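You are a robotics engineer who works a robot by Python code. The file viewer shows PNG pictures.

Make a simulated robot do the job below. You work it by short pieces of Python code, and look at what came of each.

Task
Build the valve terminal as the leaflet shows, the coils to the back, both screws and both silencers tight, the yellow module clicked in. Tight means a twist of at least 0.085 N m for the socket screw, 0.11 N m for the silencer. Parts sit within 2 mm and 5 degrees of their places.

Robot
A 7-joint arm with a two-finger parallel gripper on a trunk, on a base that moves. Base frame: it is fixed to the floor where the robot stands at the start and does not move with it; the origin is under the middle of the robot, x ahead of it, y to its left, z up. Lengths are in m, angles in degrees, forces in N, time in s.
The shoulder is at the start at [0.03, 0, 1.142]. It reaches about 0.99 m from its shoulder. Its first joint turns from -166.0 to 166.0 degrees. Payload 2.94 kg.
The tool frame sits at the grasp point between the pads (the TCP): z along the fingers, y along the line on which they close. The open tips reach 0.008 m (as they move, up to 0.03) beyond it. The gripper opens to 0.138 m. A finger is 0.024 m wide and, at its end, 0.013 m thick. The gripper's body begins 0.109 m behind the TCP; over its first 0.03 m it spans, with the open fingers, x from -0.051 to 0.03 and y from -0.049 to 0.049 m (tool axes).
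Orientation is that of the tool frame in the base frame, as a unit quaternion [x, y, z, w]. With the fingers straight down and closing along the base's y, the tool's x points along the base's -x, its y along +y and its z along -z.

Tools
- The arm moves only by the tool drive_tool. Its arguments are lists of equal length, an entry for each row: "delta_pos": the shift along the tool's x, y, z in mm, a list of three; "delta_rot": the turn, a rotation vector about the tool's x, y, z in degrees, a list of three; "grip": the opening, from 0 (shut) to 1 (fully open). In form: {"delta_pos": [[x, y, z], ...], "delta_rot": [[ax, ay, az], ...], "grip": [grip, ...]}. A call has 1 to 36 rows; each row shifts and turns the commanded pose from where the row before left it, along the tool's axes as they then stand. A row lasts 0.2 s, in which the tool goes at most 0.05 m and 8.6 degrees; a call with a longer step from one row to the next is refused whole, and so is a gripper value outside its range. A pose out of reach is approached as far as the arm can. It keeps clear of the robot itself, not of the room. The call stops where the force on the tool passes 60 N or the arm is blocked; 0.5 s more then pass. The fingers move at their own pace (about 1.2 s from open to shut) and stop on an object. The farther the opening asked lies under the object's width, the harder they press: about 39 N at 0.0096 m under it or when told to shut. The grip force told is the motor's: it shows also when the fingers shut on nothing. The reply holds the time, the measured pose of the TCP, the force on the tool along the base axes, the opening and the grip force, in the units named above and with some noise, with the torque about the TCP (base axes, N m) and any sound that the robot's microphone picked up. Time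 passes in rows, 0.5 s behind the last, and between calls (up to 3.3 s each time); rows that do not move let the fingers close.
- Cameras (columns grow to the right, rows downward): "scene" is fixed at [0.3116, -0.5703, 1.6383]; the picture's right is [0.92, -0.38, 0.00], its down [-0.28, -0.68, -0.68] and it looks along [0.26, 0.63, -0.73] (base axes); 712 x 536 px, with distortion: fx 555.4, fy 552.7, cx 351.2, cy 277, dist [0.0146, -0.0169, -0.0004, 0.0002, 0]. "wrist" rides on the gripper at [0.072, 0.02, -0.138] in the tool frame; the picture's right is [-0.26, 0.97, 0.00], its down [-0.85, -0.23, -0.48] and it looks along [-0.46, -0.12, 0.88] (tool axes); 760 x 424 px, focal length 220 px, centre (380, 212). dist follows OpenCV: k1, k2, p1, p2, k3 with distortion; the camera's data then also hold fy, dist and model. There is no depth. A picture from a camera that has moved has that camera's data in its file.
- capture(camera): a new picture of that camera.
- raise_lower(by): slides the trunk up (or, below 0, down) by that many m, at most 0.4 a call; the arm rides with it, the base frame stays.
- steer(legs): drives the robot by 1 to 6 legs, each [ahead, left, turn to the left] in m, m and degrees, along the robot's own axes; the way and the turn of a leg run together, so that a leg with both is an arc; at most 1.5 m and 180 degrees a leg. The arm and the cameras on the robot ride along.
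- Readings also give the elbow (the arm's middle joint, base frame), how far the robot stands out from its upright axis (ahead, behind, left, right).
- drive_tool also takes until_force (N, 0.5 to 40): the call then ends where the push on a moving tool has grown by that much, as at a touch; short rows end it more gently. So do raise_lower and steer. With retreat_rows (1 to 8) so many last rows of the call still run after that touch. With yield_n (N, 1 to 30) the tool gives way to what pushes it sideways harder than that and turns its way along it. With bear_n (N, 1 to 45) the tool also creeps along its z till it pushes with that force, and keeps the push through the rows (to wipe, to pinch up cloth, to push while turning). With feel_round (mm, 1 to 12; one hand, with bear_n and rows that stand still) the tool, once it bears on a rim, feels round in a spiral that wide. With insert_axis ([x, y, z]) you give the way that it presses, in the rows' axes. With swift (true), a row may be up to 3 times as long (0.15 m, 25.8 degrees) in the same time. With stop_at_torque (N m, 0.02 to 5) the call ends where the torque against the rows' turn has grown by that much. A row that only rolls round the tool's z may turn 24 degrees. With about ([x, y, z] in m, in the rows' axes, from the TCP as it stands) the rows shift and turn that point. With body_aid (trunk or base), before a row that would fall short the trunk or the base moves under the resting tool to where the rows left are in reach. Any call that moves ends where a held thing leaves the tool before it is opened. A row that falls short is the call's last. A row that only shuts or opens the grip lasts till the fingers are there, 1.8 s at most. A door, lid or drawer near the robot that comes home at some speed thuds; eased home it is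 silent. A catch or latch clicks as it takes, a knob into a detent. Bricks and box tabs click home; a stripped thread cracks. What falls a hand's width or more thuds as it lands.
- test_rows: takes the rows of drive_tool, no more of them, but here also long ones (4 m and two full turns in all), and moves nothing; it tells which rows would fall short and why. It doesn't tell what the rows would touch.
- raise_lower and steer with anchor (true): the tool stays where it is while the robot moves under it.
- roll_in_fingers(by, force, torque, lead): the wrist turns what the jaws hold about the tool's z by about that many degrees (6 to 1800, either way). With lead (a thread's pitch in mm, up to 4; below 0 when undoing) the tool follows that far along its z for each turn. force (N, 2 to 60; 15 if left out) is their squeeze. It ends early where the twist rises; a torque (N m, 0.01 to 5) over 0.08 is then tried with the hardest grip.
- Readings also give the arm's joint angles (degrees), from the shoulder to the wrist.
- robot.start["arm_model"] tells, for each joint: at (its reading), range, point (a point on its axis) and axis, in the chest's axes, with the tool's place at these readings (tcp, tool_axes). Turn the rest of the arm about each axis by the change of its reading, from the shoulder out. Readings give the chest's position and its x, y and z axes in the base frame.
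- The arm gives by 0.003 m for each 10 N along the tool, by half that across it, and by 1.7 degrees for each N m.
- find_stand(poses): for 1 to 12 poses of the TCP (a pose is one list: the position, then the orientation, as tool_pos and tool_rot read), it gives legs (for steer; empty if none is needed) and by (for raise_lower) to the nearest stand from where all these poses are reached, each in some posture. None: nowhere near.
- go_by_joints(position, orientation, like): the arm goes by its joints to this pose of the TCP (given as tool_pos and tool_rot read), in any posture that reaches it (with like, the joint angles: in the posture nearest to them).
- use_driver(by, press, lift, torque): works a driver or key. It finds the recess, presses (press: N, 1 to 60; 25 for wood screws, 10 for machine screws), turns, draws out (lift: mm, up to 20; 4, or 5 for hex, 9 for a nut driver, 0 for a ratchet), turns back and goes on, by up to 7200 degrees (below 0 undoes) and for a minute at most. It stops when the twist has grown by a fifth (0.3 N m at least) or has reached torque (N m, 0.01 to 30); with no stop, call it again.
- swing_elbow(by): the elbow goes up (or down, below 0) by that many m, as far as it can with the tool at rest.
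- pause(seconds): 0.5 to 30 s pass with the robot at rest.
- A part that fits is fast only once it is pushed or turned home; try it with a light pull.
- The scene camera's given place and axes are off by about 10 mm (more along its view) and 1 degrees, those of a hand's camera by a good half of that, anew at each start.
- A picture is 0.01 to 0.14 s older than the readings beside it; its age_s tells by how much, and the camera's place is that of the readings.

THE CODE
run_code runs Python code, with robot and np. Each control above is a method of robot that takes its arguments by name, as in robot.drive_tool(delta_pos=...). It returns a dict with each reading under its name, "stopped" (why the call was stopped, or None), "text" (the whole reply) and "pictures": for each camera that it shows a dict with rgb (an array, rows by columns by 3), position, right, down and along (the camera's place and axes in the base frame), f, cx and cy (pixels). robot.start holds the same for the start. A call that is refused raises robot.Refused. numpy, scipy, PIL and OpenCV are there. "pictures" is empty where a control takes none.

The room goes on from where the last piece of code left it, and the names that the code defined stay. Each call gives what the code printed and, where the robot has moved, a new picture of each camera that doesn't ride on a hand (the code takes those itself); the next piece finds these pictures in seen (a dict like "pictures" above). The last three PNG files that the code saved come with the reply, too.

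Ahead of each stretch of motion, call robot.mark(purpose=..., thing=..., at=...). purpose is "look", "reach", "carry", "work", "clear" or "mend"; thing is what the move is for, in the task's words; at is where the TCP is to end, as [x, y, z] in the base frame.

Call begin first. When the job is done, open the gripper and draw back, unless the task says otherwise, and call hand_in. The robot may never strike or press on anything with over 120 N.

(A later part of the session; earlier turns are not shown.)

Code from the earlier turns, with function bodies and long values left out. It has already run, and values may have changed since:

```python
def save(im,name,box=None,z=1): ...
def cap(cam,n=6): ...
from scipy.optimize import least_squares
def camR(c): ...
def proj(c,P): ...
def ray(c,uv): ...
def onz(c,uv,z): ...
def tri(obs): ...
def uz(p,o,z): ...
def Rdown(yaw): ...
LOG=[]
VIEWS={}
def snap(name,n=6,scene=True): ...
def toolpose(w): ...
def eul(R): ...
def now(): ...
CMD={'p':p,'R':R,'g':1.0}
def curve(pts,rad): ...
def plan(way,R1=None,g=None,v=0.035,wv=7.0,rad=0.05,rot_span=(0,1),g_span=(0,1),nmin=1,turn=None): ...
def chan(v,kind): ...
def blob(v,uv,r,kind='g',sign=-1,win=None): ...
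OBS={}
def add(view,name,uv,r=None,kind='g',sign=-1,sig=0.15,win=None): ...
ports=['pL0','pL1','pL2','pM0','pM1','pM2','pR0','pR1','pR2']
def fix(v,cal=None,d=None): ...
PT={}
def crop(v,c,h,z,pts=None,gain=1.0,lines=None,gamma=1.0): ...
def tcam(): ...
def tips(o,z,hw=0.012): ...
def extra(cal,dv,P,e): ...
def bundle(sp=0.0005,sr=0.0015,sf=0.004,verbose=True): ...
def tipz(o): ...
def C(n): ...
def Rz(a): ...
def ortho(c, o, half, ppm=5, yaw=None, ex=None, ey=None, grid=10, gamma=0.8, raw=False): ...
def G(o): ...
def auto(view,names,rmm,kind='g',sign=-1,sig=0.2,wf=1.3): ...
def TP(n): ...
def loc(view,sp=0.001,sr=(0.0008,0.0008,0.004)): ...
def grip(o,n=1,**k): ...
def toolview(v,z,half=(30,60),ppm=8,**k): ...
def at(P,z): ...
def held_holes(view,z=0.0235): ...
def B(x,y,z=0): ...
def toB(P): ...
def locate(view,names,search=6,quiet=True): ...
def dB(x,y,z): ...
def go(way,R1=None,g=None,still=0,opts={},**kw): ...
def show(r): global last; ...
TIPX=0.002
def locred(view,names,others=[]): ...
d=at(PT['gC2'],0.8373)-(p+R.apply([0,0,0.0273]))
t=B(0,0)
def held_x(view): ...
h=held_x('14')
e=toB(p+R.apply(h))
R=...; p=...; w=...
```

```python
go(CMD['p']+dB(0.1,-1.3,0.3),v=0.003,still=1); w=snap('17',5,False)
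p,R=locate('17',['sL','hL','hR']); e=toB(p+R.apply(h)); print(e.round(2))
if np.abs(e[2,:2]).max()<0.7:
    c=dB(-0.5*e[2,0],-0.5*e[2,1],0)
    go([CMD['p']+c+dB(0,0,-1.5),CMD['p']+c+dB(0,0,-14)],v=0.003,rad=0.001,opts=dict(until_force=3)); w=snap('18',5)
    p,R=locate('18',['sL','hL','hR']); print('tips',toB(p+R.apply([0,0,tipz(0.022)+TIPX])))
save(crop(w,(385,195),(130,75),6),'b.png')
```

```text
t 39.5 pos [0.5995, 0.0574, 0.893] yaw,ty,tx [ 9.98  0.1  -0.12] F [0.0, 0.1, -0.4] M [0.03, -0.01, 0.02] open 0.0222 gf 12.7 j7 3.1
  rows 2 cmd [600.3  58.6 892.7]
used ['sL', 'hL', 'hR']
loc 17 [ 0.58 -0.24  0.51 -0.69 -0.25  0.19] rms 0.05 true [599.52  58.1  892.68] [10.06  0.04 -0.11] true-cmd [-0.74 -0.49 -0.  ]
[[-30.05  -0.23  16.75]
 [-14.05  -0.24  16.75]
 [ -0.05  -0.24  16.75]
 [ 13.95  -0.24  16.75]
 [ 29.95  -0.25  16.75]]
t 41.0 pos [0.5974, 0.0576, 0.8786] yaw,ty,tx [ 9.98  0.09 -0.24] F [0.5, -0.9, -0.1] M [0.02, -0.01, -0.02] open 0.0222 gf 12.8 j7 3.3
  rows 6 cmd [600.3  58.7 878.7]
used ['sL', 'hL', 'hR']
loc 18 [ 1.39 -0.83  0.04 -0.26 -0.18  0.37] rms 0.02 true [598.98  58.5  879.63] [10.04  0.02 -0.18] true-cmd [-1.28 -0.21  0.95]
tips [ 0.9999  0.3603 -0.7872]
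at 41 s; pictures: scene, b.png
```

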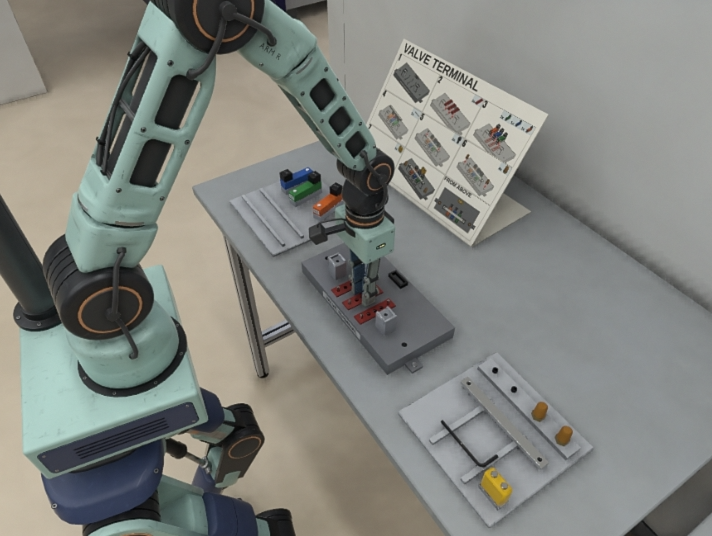

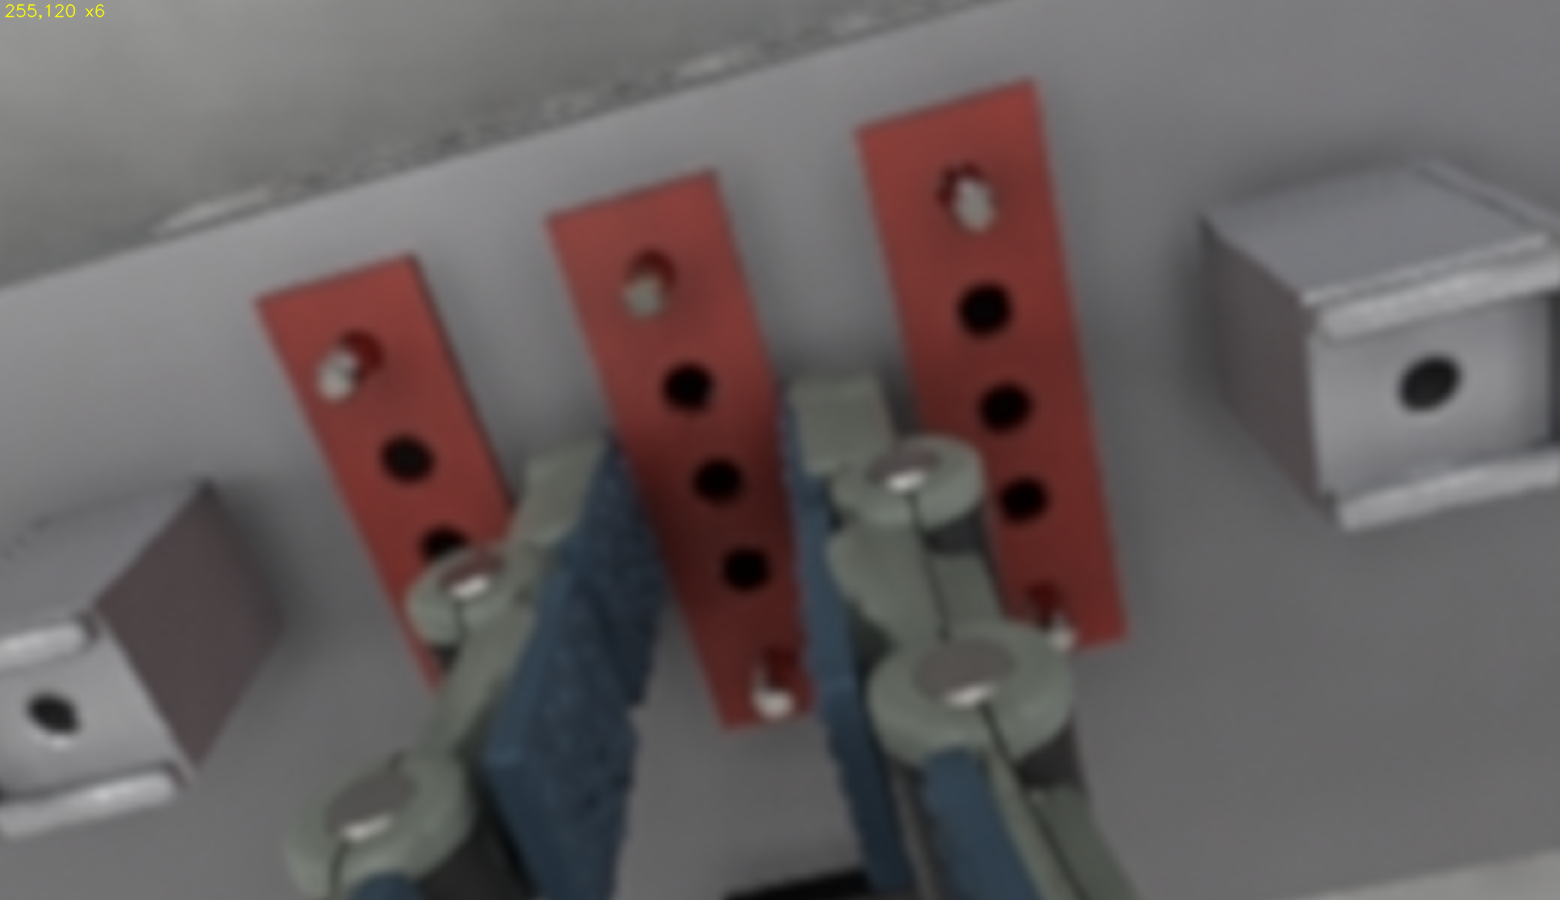

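```python
auto('10',['bG'],4,'min',1,0.3,wf=1.0); auto('10',['sL'],4); auto('14',['bO'],4,'min',1,0.3,wf=1.0)
for k in [k for k in OBS if k[0] in ('8','15','16','17','12','7')]: del OBS[k]
bundle(sp=0.0008,verbose=False)
YAW=np.degrees(np.arctan2(*(PT['sR']-PT['sL'])[[0,1]]*[1,-1])); O=np.mean([PT[n] for n in ports],0); YT=YAW-90; print(YAW,O)
for n in ['sL','sR','hL','hR','bO','bG','bB','sc1','sc2']: print(n,toB(PT[n]).round(2))
def vframe(a): return dict(ex=Rz(YAW+a).apply([0,-1,0]),ey=Rz(YAW+a).apply([1,0,0]))
VA={'O':16.0,'G':8.0,'B':184.0}
def vcen(k): return at(PT['b'+k]+Rz(YAW+VA[k]).apply([0.029,0,0]),0.863)
save(np.hstack([ortho(C(n),vcen('O'),(25,60),7,**vframe(VA['O'])) for n in ['2','3','4','14']]),'a.png')
save(np.hstack([ortho(C(n),vcen('G'),(25,60),7,**vframe(VA['G'])) for n in ['3','4','10','13']]),'b.png')
save(np.hstack([ortho(C(n),vcen('B'),(25,60),7,**vframe(VA['B'])) for n in ['1','10','13','s1']]),'c.png')
```

```text
bG [-0.24 -0.32] [-0.17  0.23]
sL [0.03 0.01] [ 0.02 -0.  ]
bO [ 1.78 -0.29] [-0.16  1.29]
cost 39.280562370968546 321
wp [0.75 4.81 1.92] +- [0.38 0.26 0.79]
wr [0.14 9.87 1.92] +- [1.15 1.21 1.19]
wf -1.55 +- 2.05
sp [ 0.97 -0.16  6.6 ] +- [2.18 3.33 3.1 ]
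sr [  2.32   6.08 -10.94] +- [1.86 1.86 1.66]
sf -1.8 +- 3.82
hw 11.78 +- 0.09
do 0.81 +- 0.4
z1 8.0 +- 0.5
z2 18.55 +- 0.6
z3 23.99 +- 0.63
0 rms 0.077 [ 0.03  0.72 -0.44  0.22 -0.34 -0.22] []
1 rms 0.052 [ 0.01 -0.28  0.41  0.22 -0.34 -1.93] []
10 rms 0.057 [-0.19 -0.43  0.39  0.16  0.1  -1.  ] []
11 rms 0.029 [ 0.27 -0.18 -0.82  0.1  -0.09  0.35] []
13 rms 0.078 [-0.04  0.64  0.1   0.44  0.1  -0.48] []
14 rms 0.072 [-0.48  0.06  1.19 -0.58  0.4  -0.31] []
18 rms 0.009 [ 1.05 -0.65 -0.04 -0.53 -0.45 -0.  ] []
2 rms 0.06 [-0.21 -0.46  0.24  0.06  0.28  6.2 ] []
3 rms 0.072 [ 0.47  0.11 -0.37 -1.82  0.29  2.27] []
4 rms 0.031 [ 0.08 -1.31  0.68 -0.26  0.09  0.21] []
5 rms 0.061 [-0.69 -0.17 -0.01  0.19  0.08 -1.64] []
6 rms 0.03 [-0.72  1.47 -0.84  1.03  0.19  0.01] []
9 rms 0.032 [ 0.48  0.63 -0.41  0.36 -0.79 -0.4 ] []
s0 rms 0.05 [0.] []
s1 rms 0.092 [0.] []
10.094032956607997 [0.5978 0.0579 0.8488]
sL [ -0.14 129.99  -0.02]
sR [  -0.14 -129.9    -0.03]
hL [-6.12 79.98 36.69]
hR [ -6.18 -80.01  36.67]
bO [ 64.28 269.09  15.14]
bG [ 44.07 342.69  14.97]
bB [108.18 397.49  15.23]
sc1 [ 100.05 -255.12   -7.02]
sc2 [ 100.01 -300.1    -7.04]
at 41 s; pictures: a.png, b.png, c.png
```

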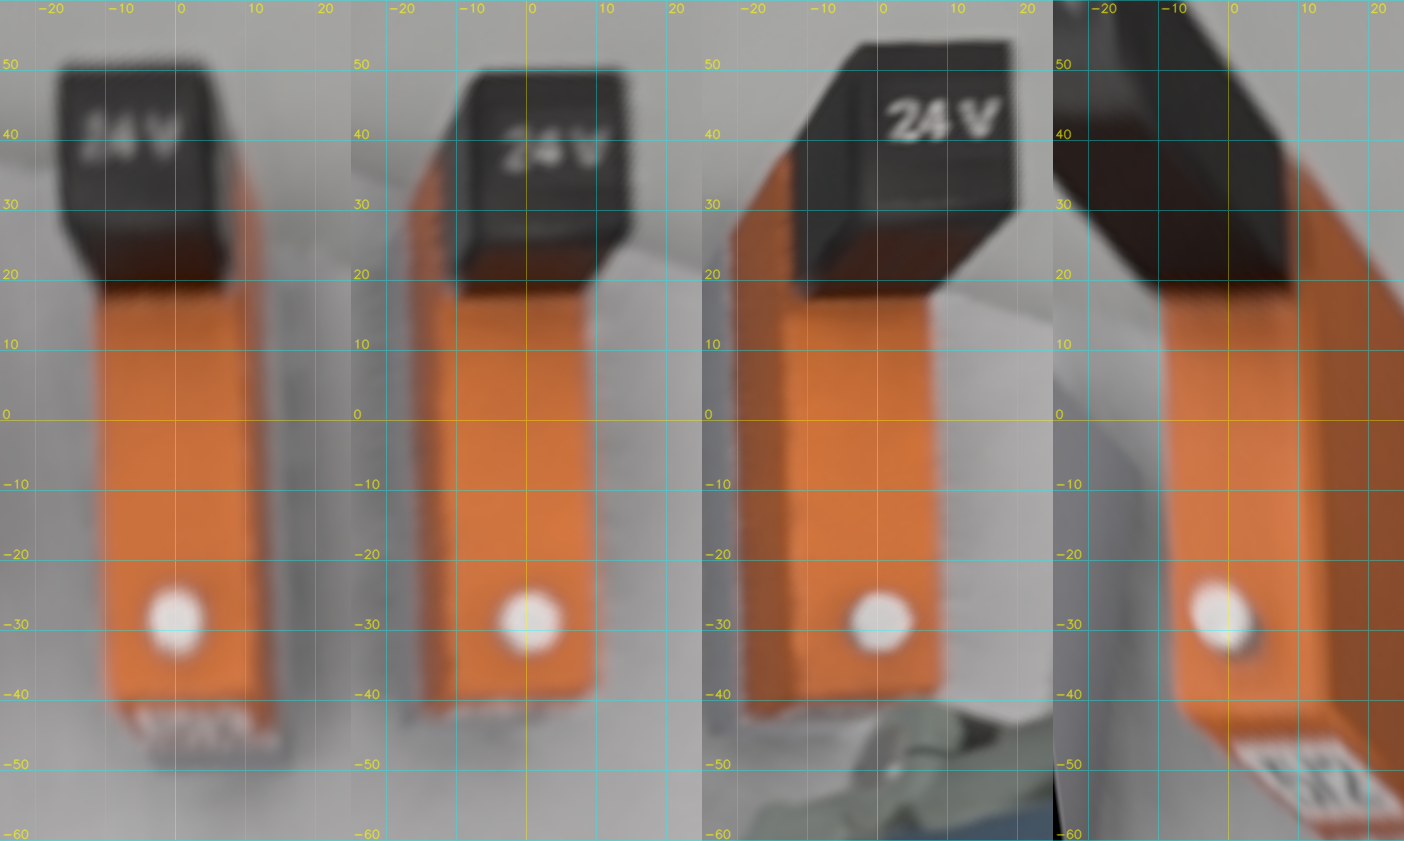

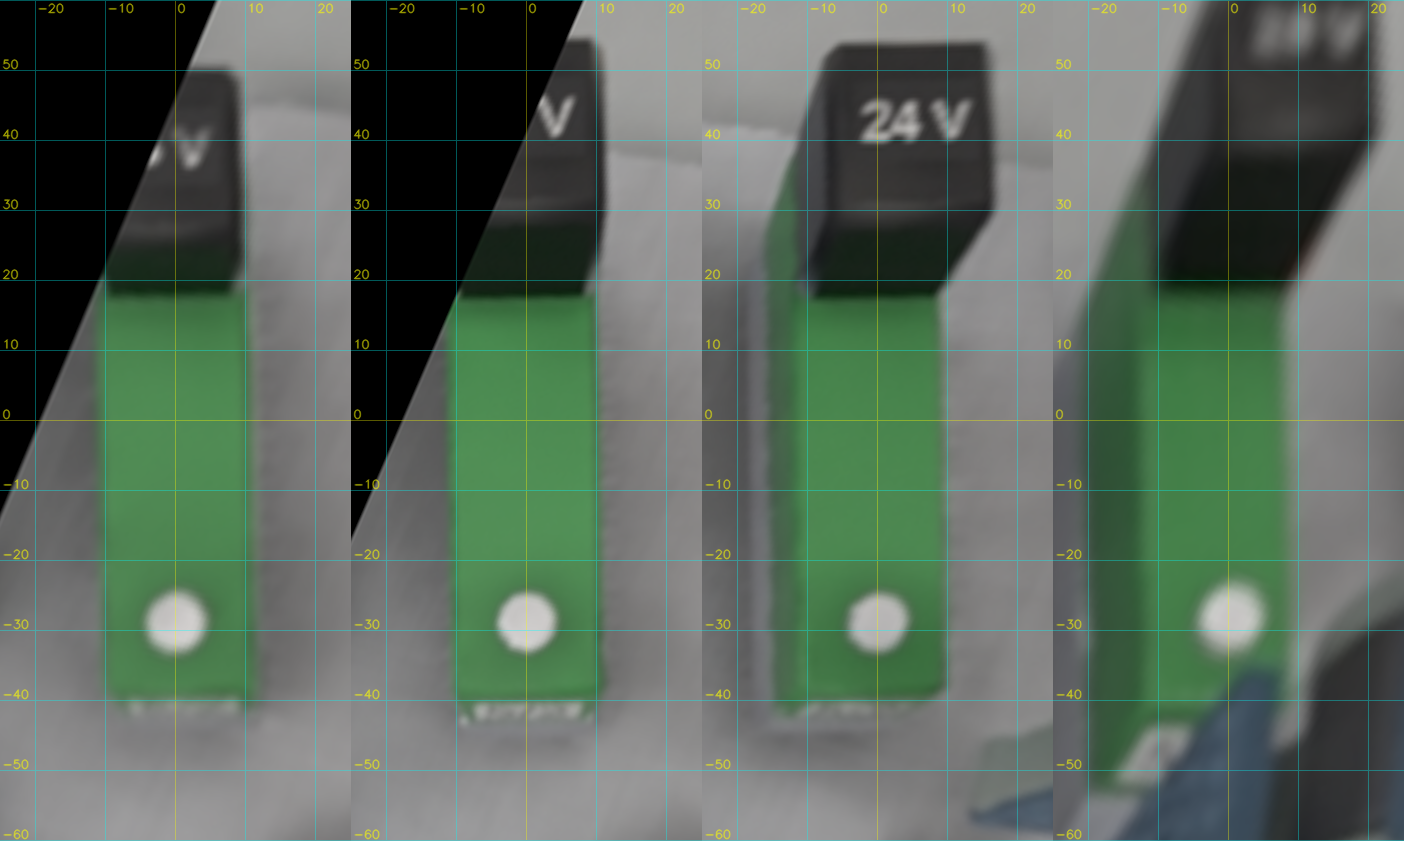

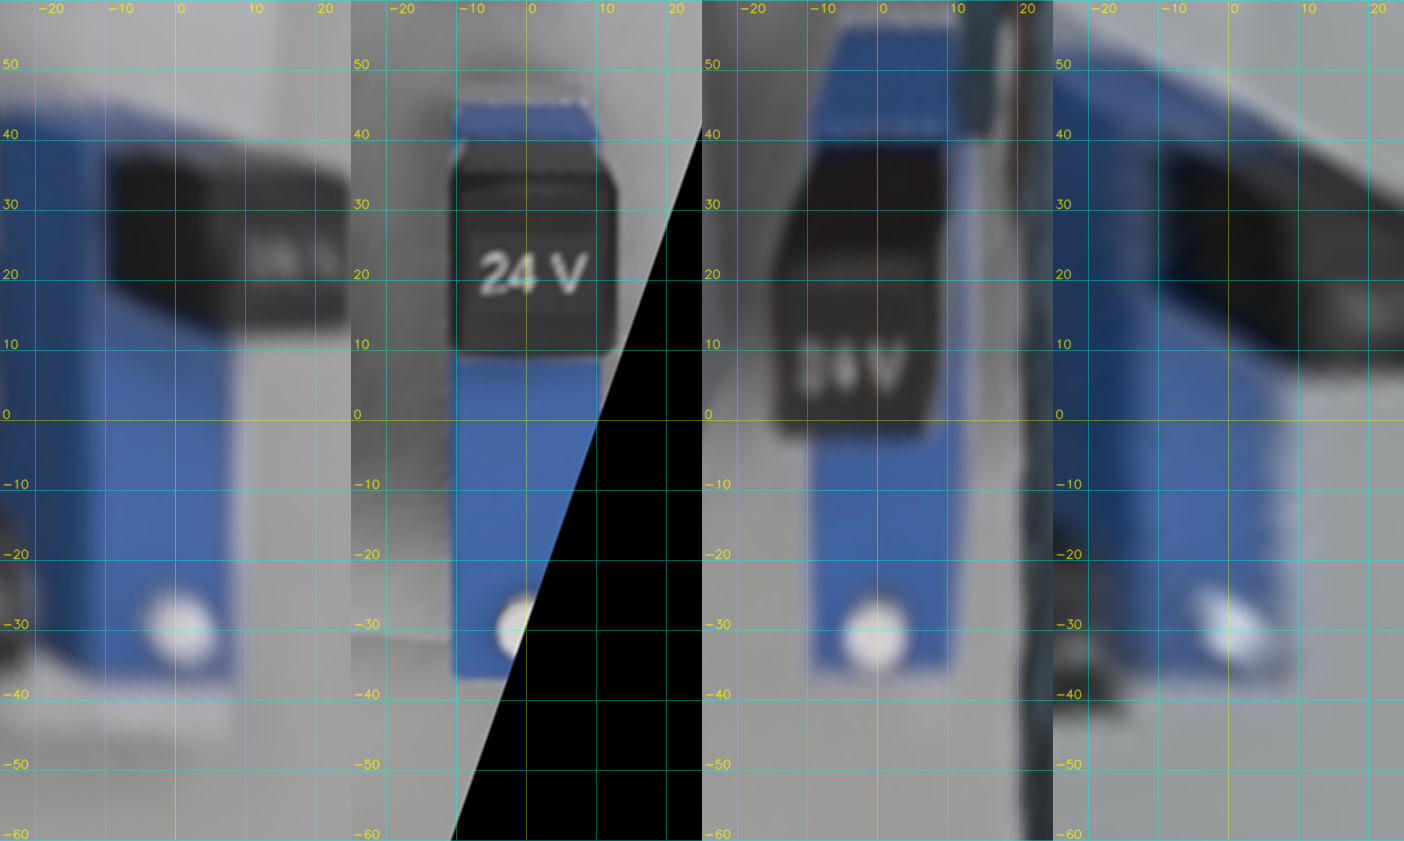

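```python
VA={'O':17.3,'G':8.6,'B':183.7}
def vcen(k): return at(PT['b'+k]+Rz(YAW+VA[k]).apply([0.030,0,0]),0.8607)
robot.mark(purpose='clear',thing='third gasket',at=list(at(CMD['p'],0.945)))
grip(0.028)
t=vcen('O')
robot.mark(purpose='reach',thing='orange valve',at=list(at(t,0.8655)))
t=t+np.array([0.001,0,0])
go([at(CMD['p'],0.95),at(t,0.95),at(t,0.912)],Rdown(YT+VA['O']+0.1),g=G(0.094),rad=0.035,still=1,rot_span=(0.18,0.92),g_span=(0.25,0.8)); w=snap('19',6)
save(w,'a.png',None,2); save(crop(VIEWS['s19'],(358,285),(50,40),10),'c.png')
auto('19',['bO','bG','bB'],4,'min',1,0.2,wf=1.1); auto('19',['sL'],4); p,R=loc('19',sp=0.001,sr=(.0012,.0012,.004))
print((p+R.apply([0,0,0.05])-vcen('O'))*1000)
save(ortho(C('19'),vcen('O'),(35,60),8,**vframe(VA['O'])),'b.png')
```

```text
t 41.6 pos [0.5974, 0.0574, 0.8789] yaw,ty,tx [ 9.98 -0.01 -0.11] F [-0.2, 0.2, 1.2] M [0.0, 0.02, 0.02] open 0.027 gf 0.1 j7 3.2
   > mean force: [0.12, -0.23, 1.08]
t 45.6 pos [0.6405, 0.3459, 0.9103] yaw,ty,tx [-62.52   0.1    0.06] F [0.5, -0.3, -1.3] M [0.02, 0.0, 0.0] open 0.0934 gf 0.0 j7 96.4
  rows 18 cmd [641.6 347.9 912. ]
bO lost
bG [0.41 0.17] [ 0.32 -0.06]
bB [ 1.19 -0.44] [0.69 0.37]
sL [ 0.4  -0.15] [0.48 0.4 ]
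loc 19 [-0.53  0.05 -0.48 -1.24  0.25  0.26] rms 0.17 true [640.07 346.89 910.99] [-62.34   0.1    0.01] true-cmd [-1.51 -1.05 -1.01]
[-0.5977 -1.0413  0.2891]
at 46 s; pictures: scene, a.png, c.png, b.png
```

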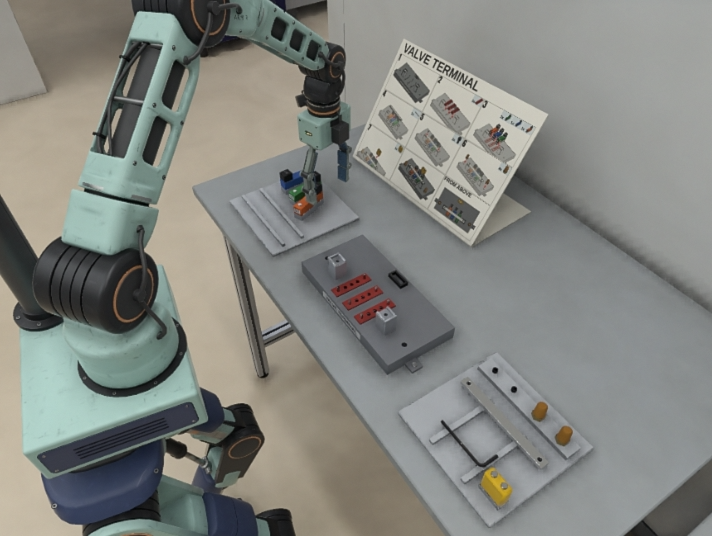

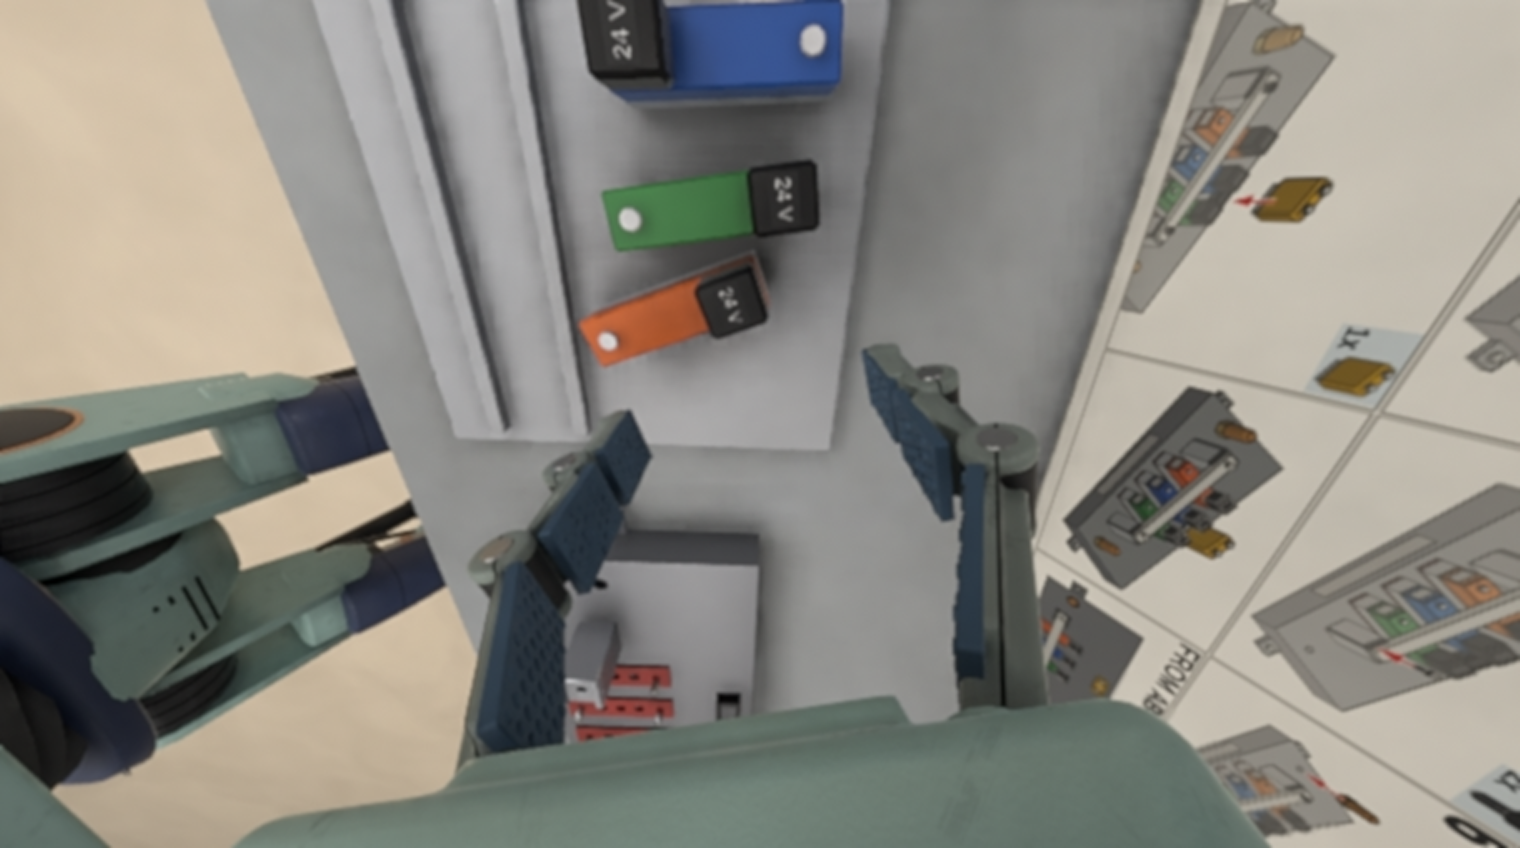

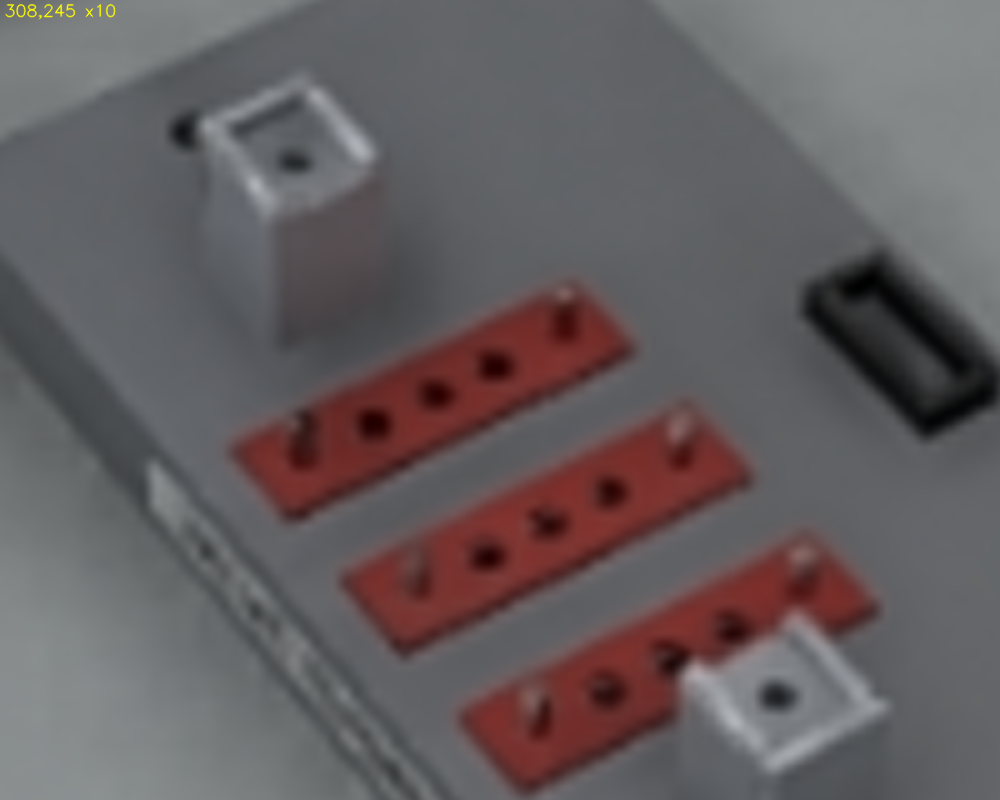

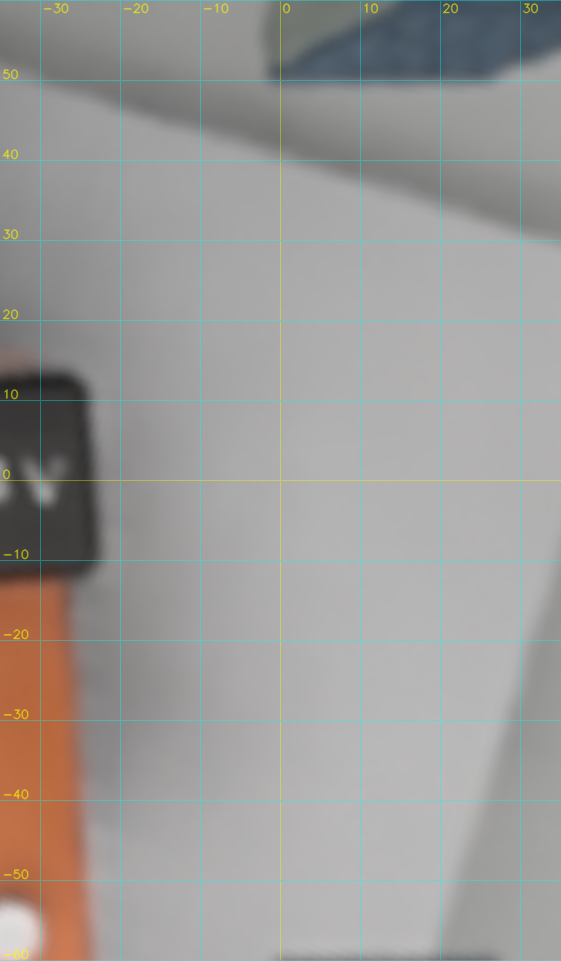

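```python
print(LOG[-1]['text']); print(LOG[-2]['text'])
w=snap('20',6)
save(w,'a.png',None,2)
save(np.vstack([np.hstack([crop(VIEWS[n],(318,195),(40,35),9) for n in ns]) for ns in (['s13','s18'],['s19','s20'])]),'c.png')
save(np.hstack([crop(VIEWS[n],(345,130),(70,70),5) for n in ['19','20']]),'b.png')
print(tri([(C('10'),uz((1161,202),(0,0),2)),(C('19'),uz((784,199),(0,0),2)),(C('13'),uz((751,673),(0,0),2))]))
```

```text
clock: 45.6
tool_pos: [0.6405, 0.3459, 0.9103]
tool_rot: [0.519, 0.855, 0.0, -0.001]
wrist_force: [0.5, -0.3, -1.3]
moment: [0.02, 0.0, 0.0]
opening: 0.0934
gripper_force: 0.0
joint angles: [-46.2, 44.8, -9.7, 84.4, 8.8, 51.7, 96.4]
elbow: [0.3963, 0.1748, 1.3745]
joints allow a turn about the tool's z of: [100.0, -310.0]
trunk travel left (down, up): [-0.362, 0.091]
robot x, y, heading: [0.1747, -0.0185, -0.0]
stands out: [0.533, 0.283, 0.46, 0.283]
chest position: [0.1726, -0.0195, 1.1432]
chest axes: [[1.0, 0.0019, 0.0001], [-0.0019, 1.0, 0.0], [-0.0001, 0.0, 1.0]]
clock: 41.6
tool_pos: [0.5974, 0.0574, 0.8789]
tool_rot: [-0.087, 0.996, -0.001, 0.0]
wrist_force: [-0.2, 0.2, 1.2]
mean force: [0.12, -0.23, 1.08]
moment: [0.0, 0.02, 0.02]
opening: 0.027
gripper_force: 0.1
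joint angles: [-9.4, 28.9, 2.0, 122.1, -2.2, 29.1, 3.2]
elbow: [0.4032, 0.0171, 1.4386]
joints allow a turn about the tool's z of: [230.0, -230.0]
trunk travel left (down, up): [-0.362, 0.091]
robot x, y, heading: [0.1747, -0.0185, -0.0]
stands out: [0.479, 0.283, 0.283, 0.283]
chest position: [0.1726, -0.0195, 1.1433]
chest axes: [[1.0, 0.0019, 0.0001], [-0.0019, 1.0, 0.0], [-0.0001, -0.0001, 1.0]]
(array([0.6358, 0.4222, 0.8816]), [array([0.62, 0.16]), array([-0.09, -0.26]), array([-0.04, -0.25])])
at 46 s; pictures: a.png, c.png, b.png
```

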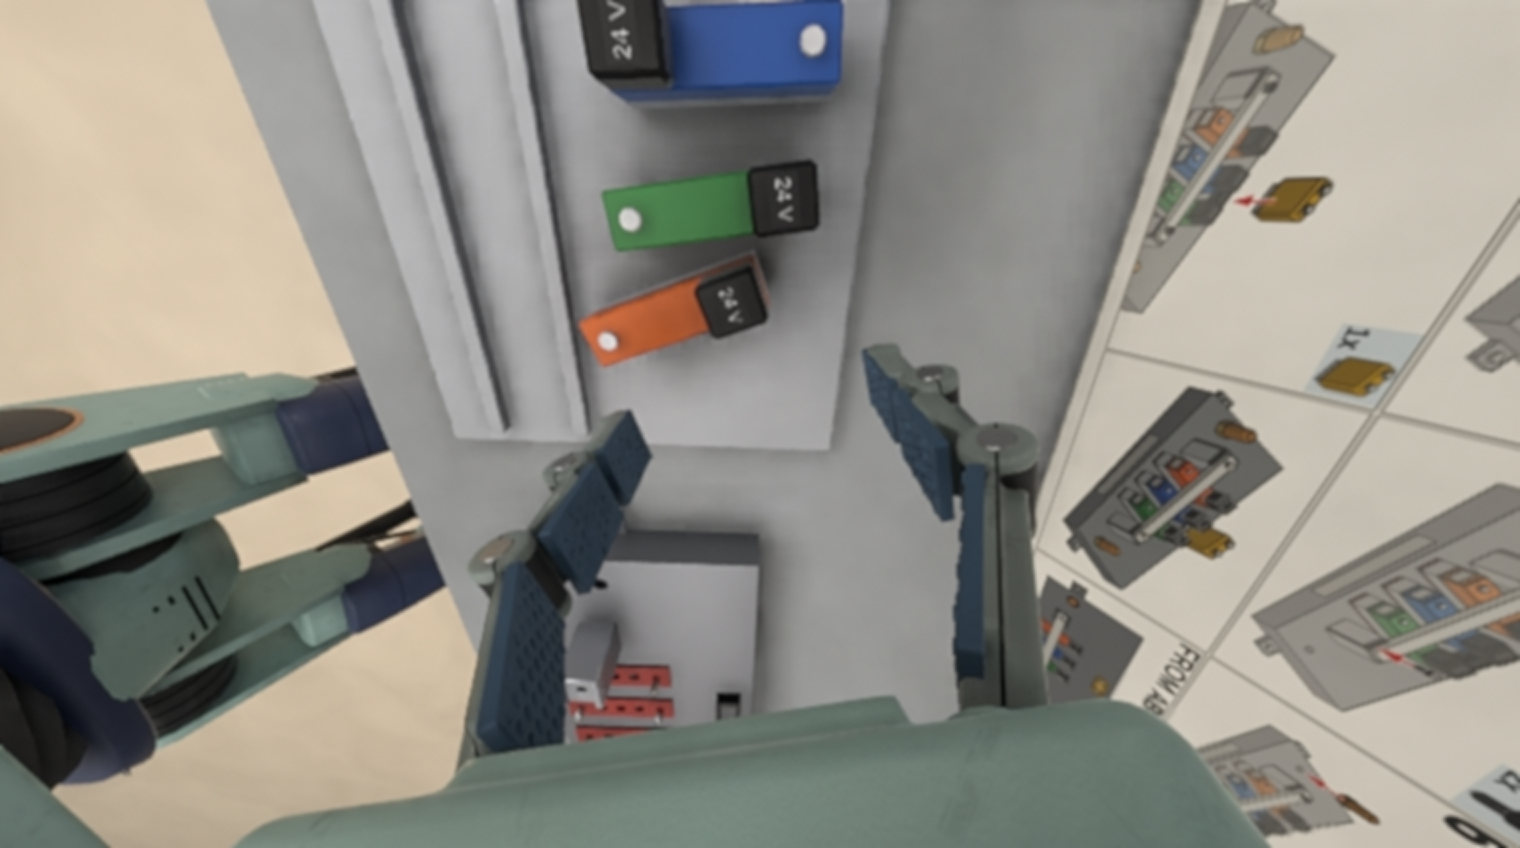

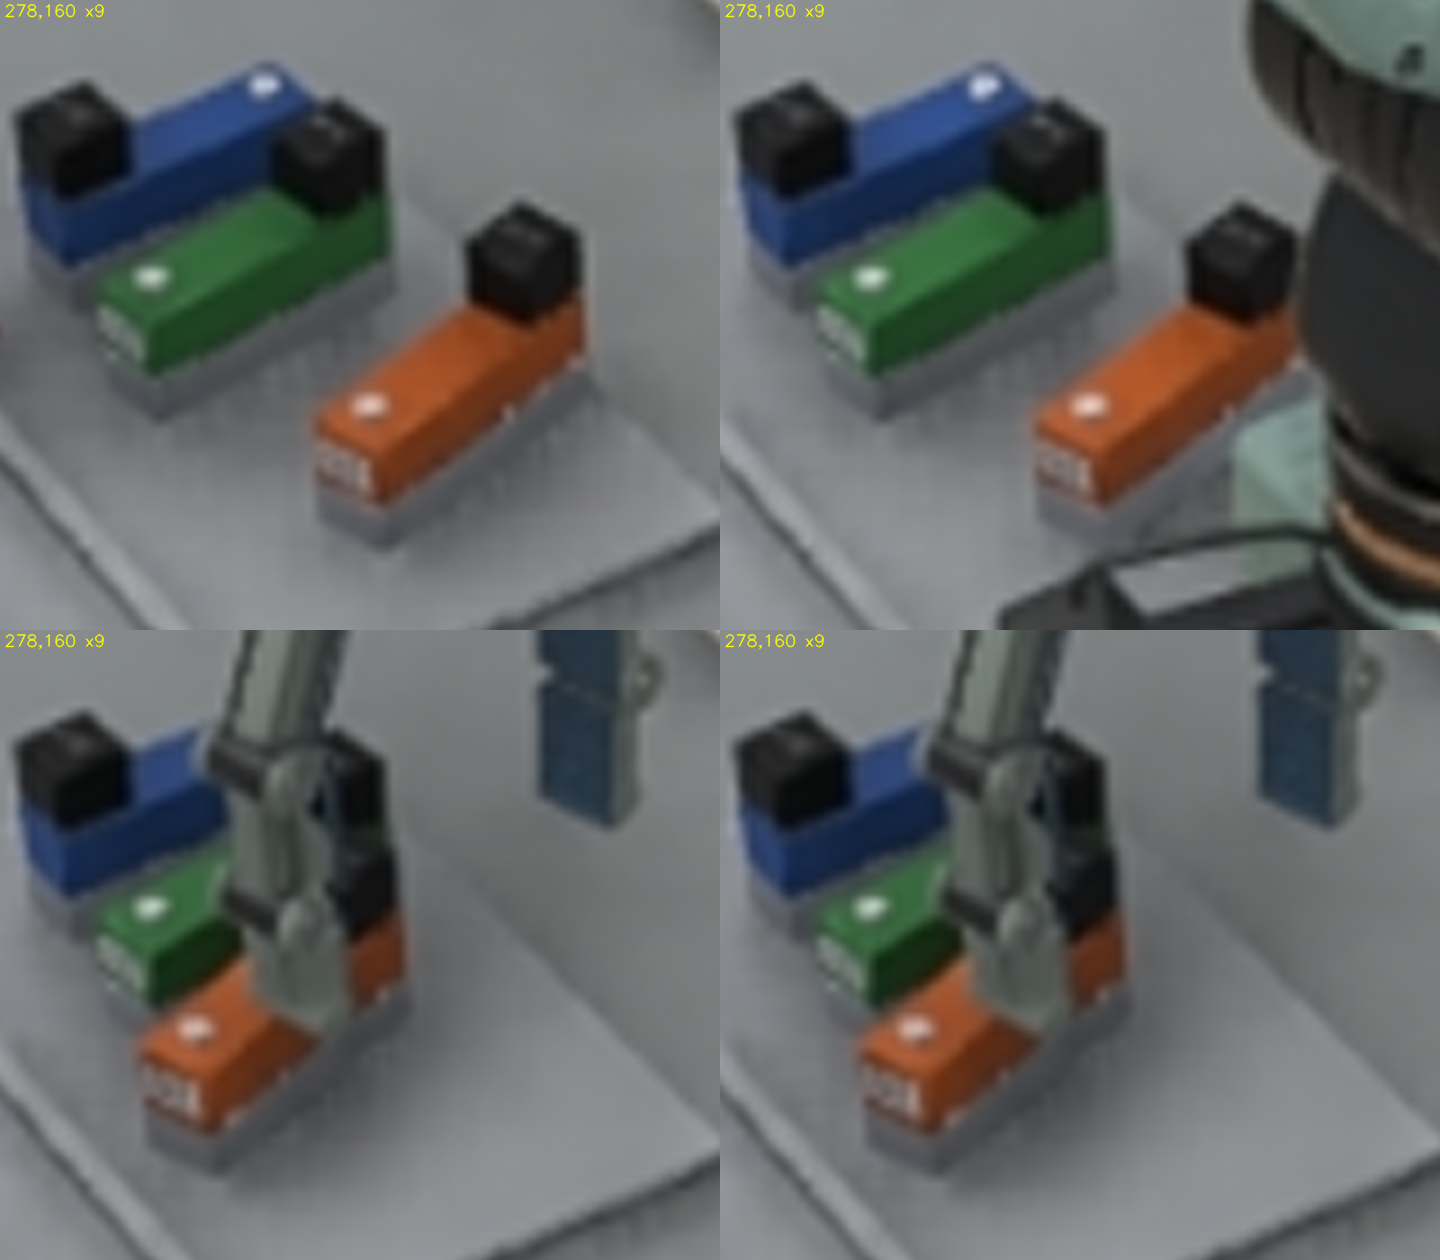

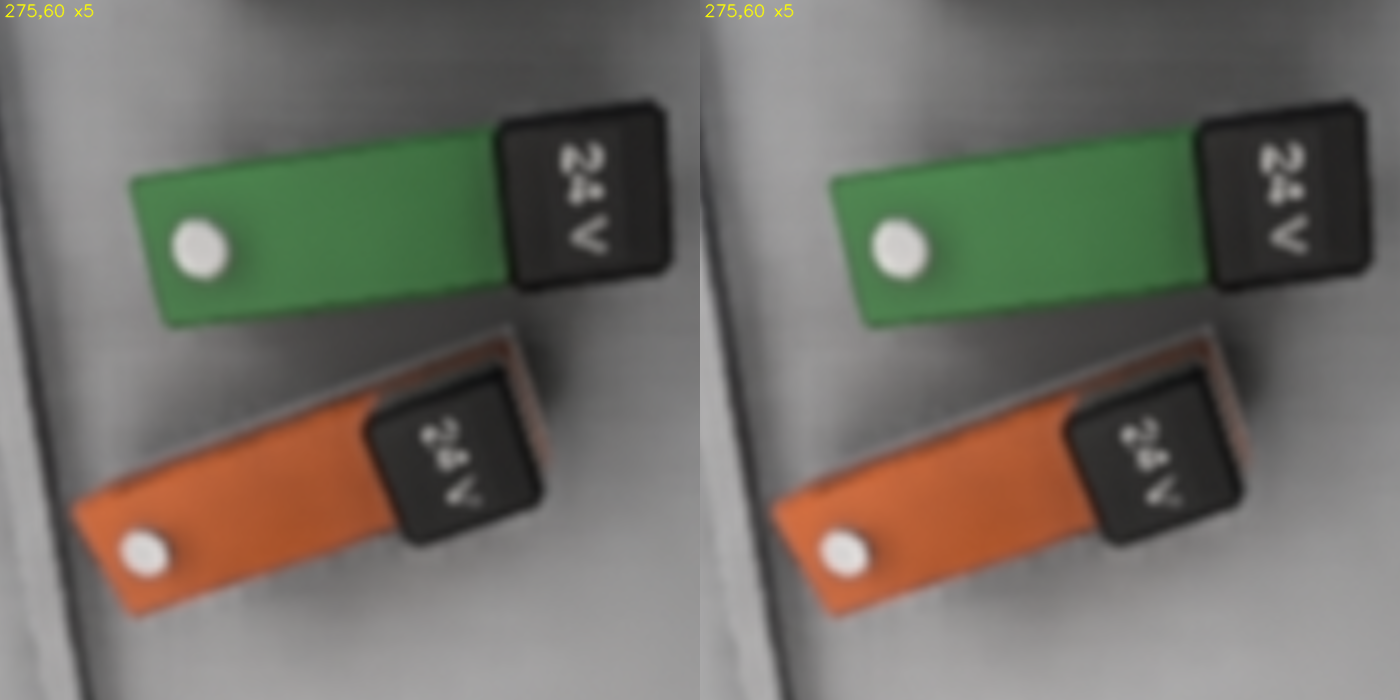

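```python
for k in [k for k in OBS if k[1]=='bO']: OBS[k[0],'bOold']=OBS.pop(k)
PT['bOold']=PT['bO']
u=blob(VIEWS['19'],uz((607,341),(0,0),2),4.5,'min',1,7); us=blob(VIEWS['s19'],uz((196,1028-630),(278,160),9),1.7,'min',1,3)
print(tri([(C('19'),u),(C('s19'),us)])); PT['bO']=onz(C('19'),u,0.8639); print(PT['bO'])
VA['O']=21.3
def vcen(k): return at(PT['b'+k]+Rz(YAW+VA[k]).apply([0.030,0,0]),0.8607)
print(vcen('O'))
save(ortho(C('19'),vcen('O'),(60,75),8,**vframe(VA['O'])),'a.png')
save(np.hstack([ortho(C('19'),vcen(k),(25,60),8,**vframe(VA[k])) for k in 'GB']),'b.png')
# finger side profile (tool y-z plane at x=+12..15 mm)
c=tcam(); c['f32']=VIEWS['1']['f32']
save(np.hstack([ortho(c,[x,0.069,0.008],(40,70),7,ex=[0,1,0],ey=[0,0,-1]) for x in (0.012,0.0145)]),'c.png')
```

```text
(array([0.5755, 0.3532, 0.8641]), [array([-0.1 , -0.06]), array([ 0.03, -0.04])])
[0.5756 0.3531 0.8639]
[0.6012 0.3687 0.8607]
at 46 s; pictures: a.png, b.png, c.png
```

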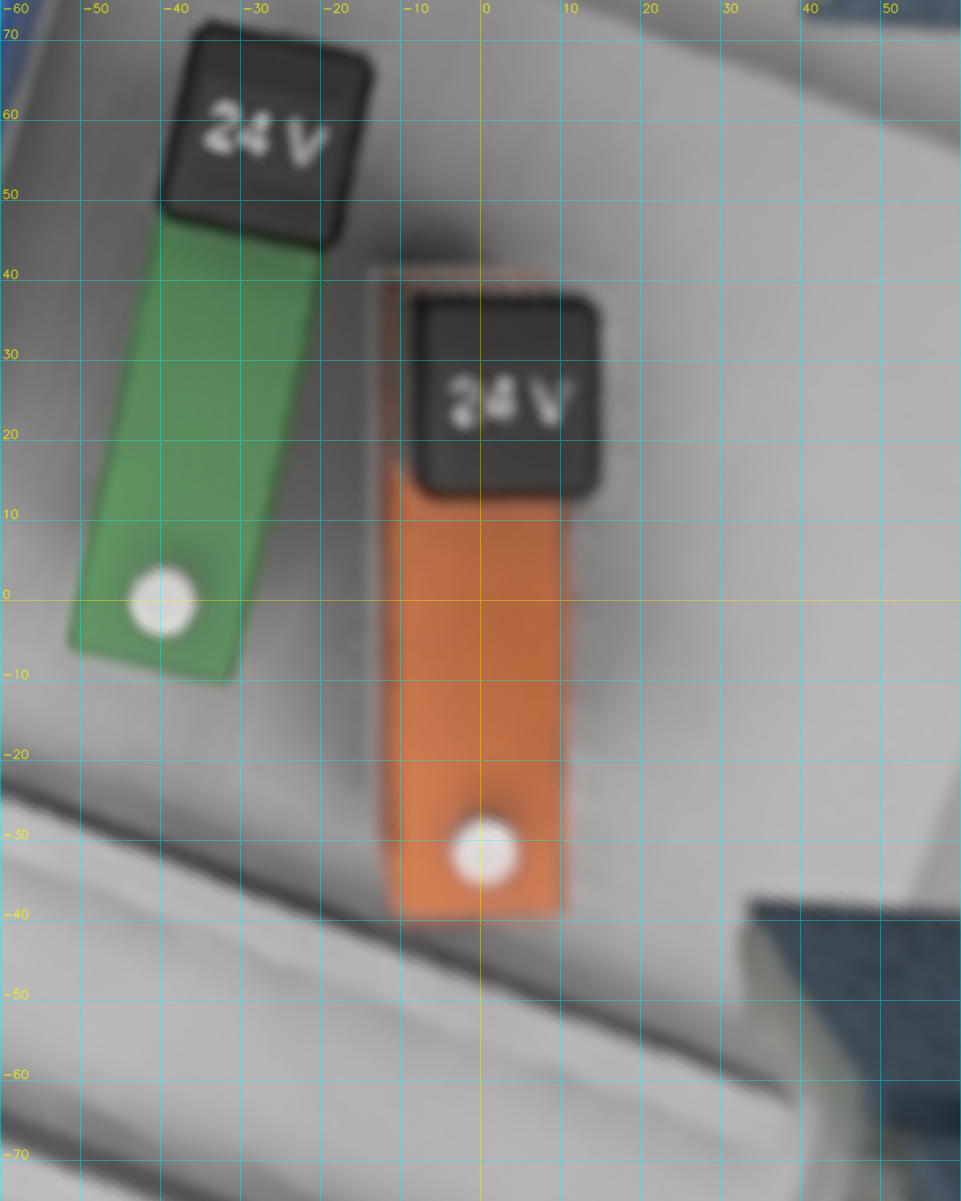

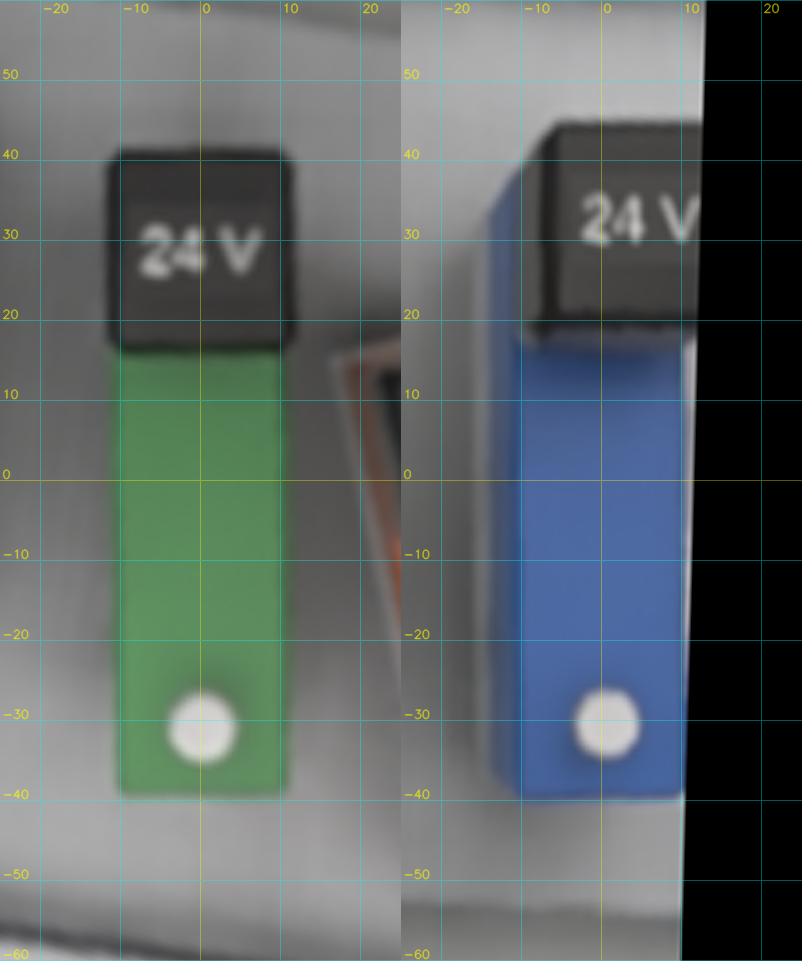

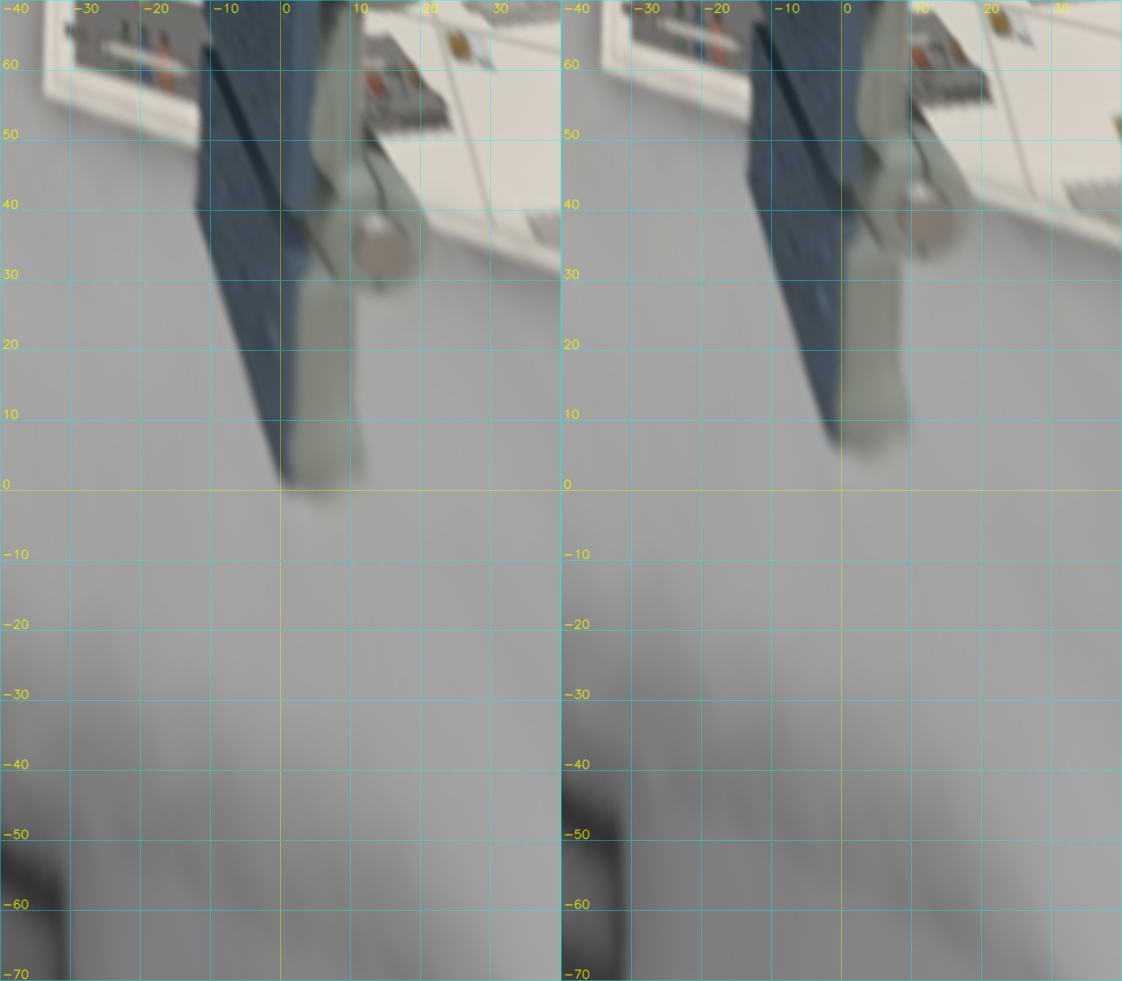

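```python
VA['O']=21.1
t=vcen('O')+0.004*vframe(VA['O'])['ex']; tO=t.copy()
robot.mark(purpose='reach',thing='orange valve',at=list(at(t,0.8695)))
t=t+np.array([0.001,0.0005,0])
go([at(CMD['p']*0.8+t*0.2,0.924),at(CMD['p']*0.1+t*0.9,0.924),at(t,0.913)],Rdown(YT+VA['O']),g=G(0.091),v=0.018,rad=0.02,still=1); w=snap('21',6)
auto('21',['bO','bG','bB'],4,'min',1,0.2,wf=1.1); p,R=loc('21',sp=0.001,sr=(.0012,.0012,.004))
print((p+R.apply([0,0,0.05])-tO)*1000)
save(w,'a.png',None,2); save(ortho(C('21'),vcen('O'),(45,70),8,**vframe(VA['O'])),'b.png')
```

```text
t 46.8 pos [0.6019, 0.3658, 0.912] yaw,ty,tx [-58.82  -0.11   0.2 ] F [0.6, -0.1, 1.1] M [-0.01, 0.01, 0.0] open 0.0904 gf 0.0 j7 97.2
  rows 5 cmd [604.3 365.7 913. ]
bO [-1.27  0.3 ] [-1.09 -0.62]
bG [-1.38  0.58] [-0.99 -0.76]
bB [-1.15  0.42] [-0.7  -0.45]
loc 21 [ 0.86  0.51 -0.52  0.   -0.15  1.28] rms 0.1 true [602.8  366.25 913.24] [-58.7   -0.01   0.11] true-cmd [-1.49  0.54  0.24]
[-0.478   1.1418  2.5373]
at 47 s; pictures: scene, a.png, b.png
```

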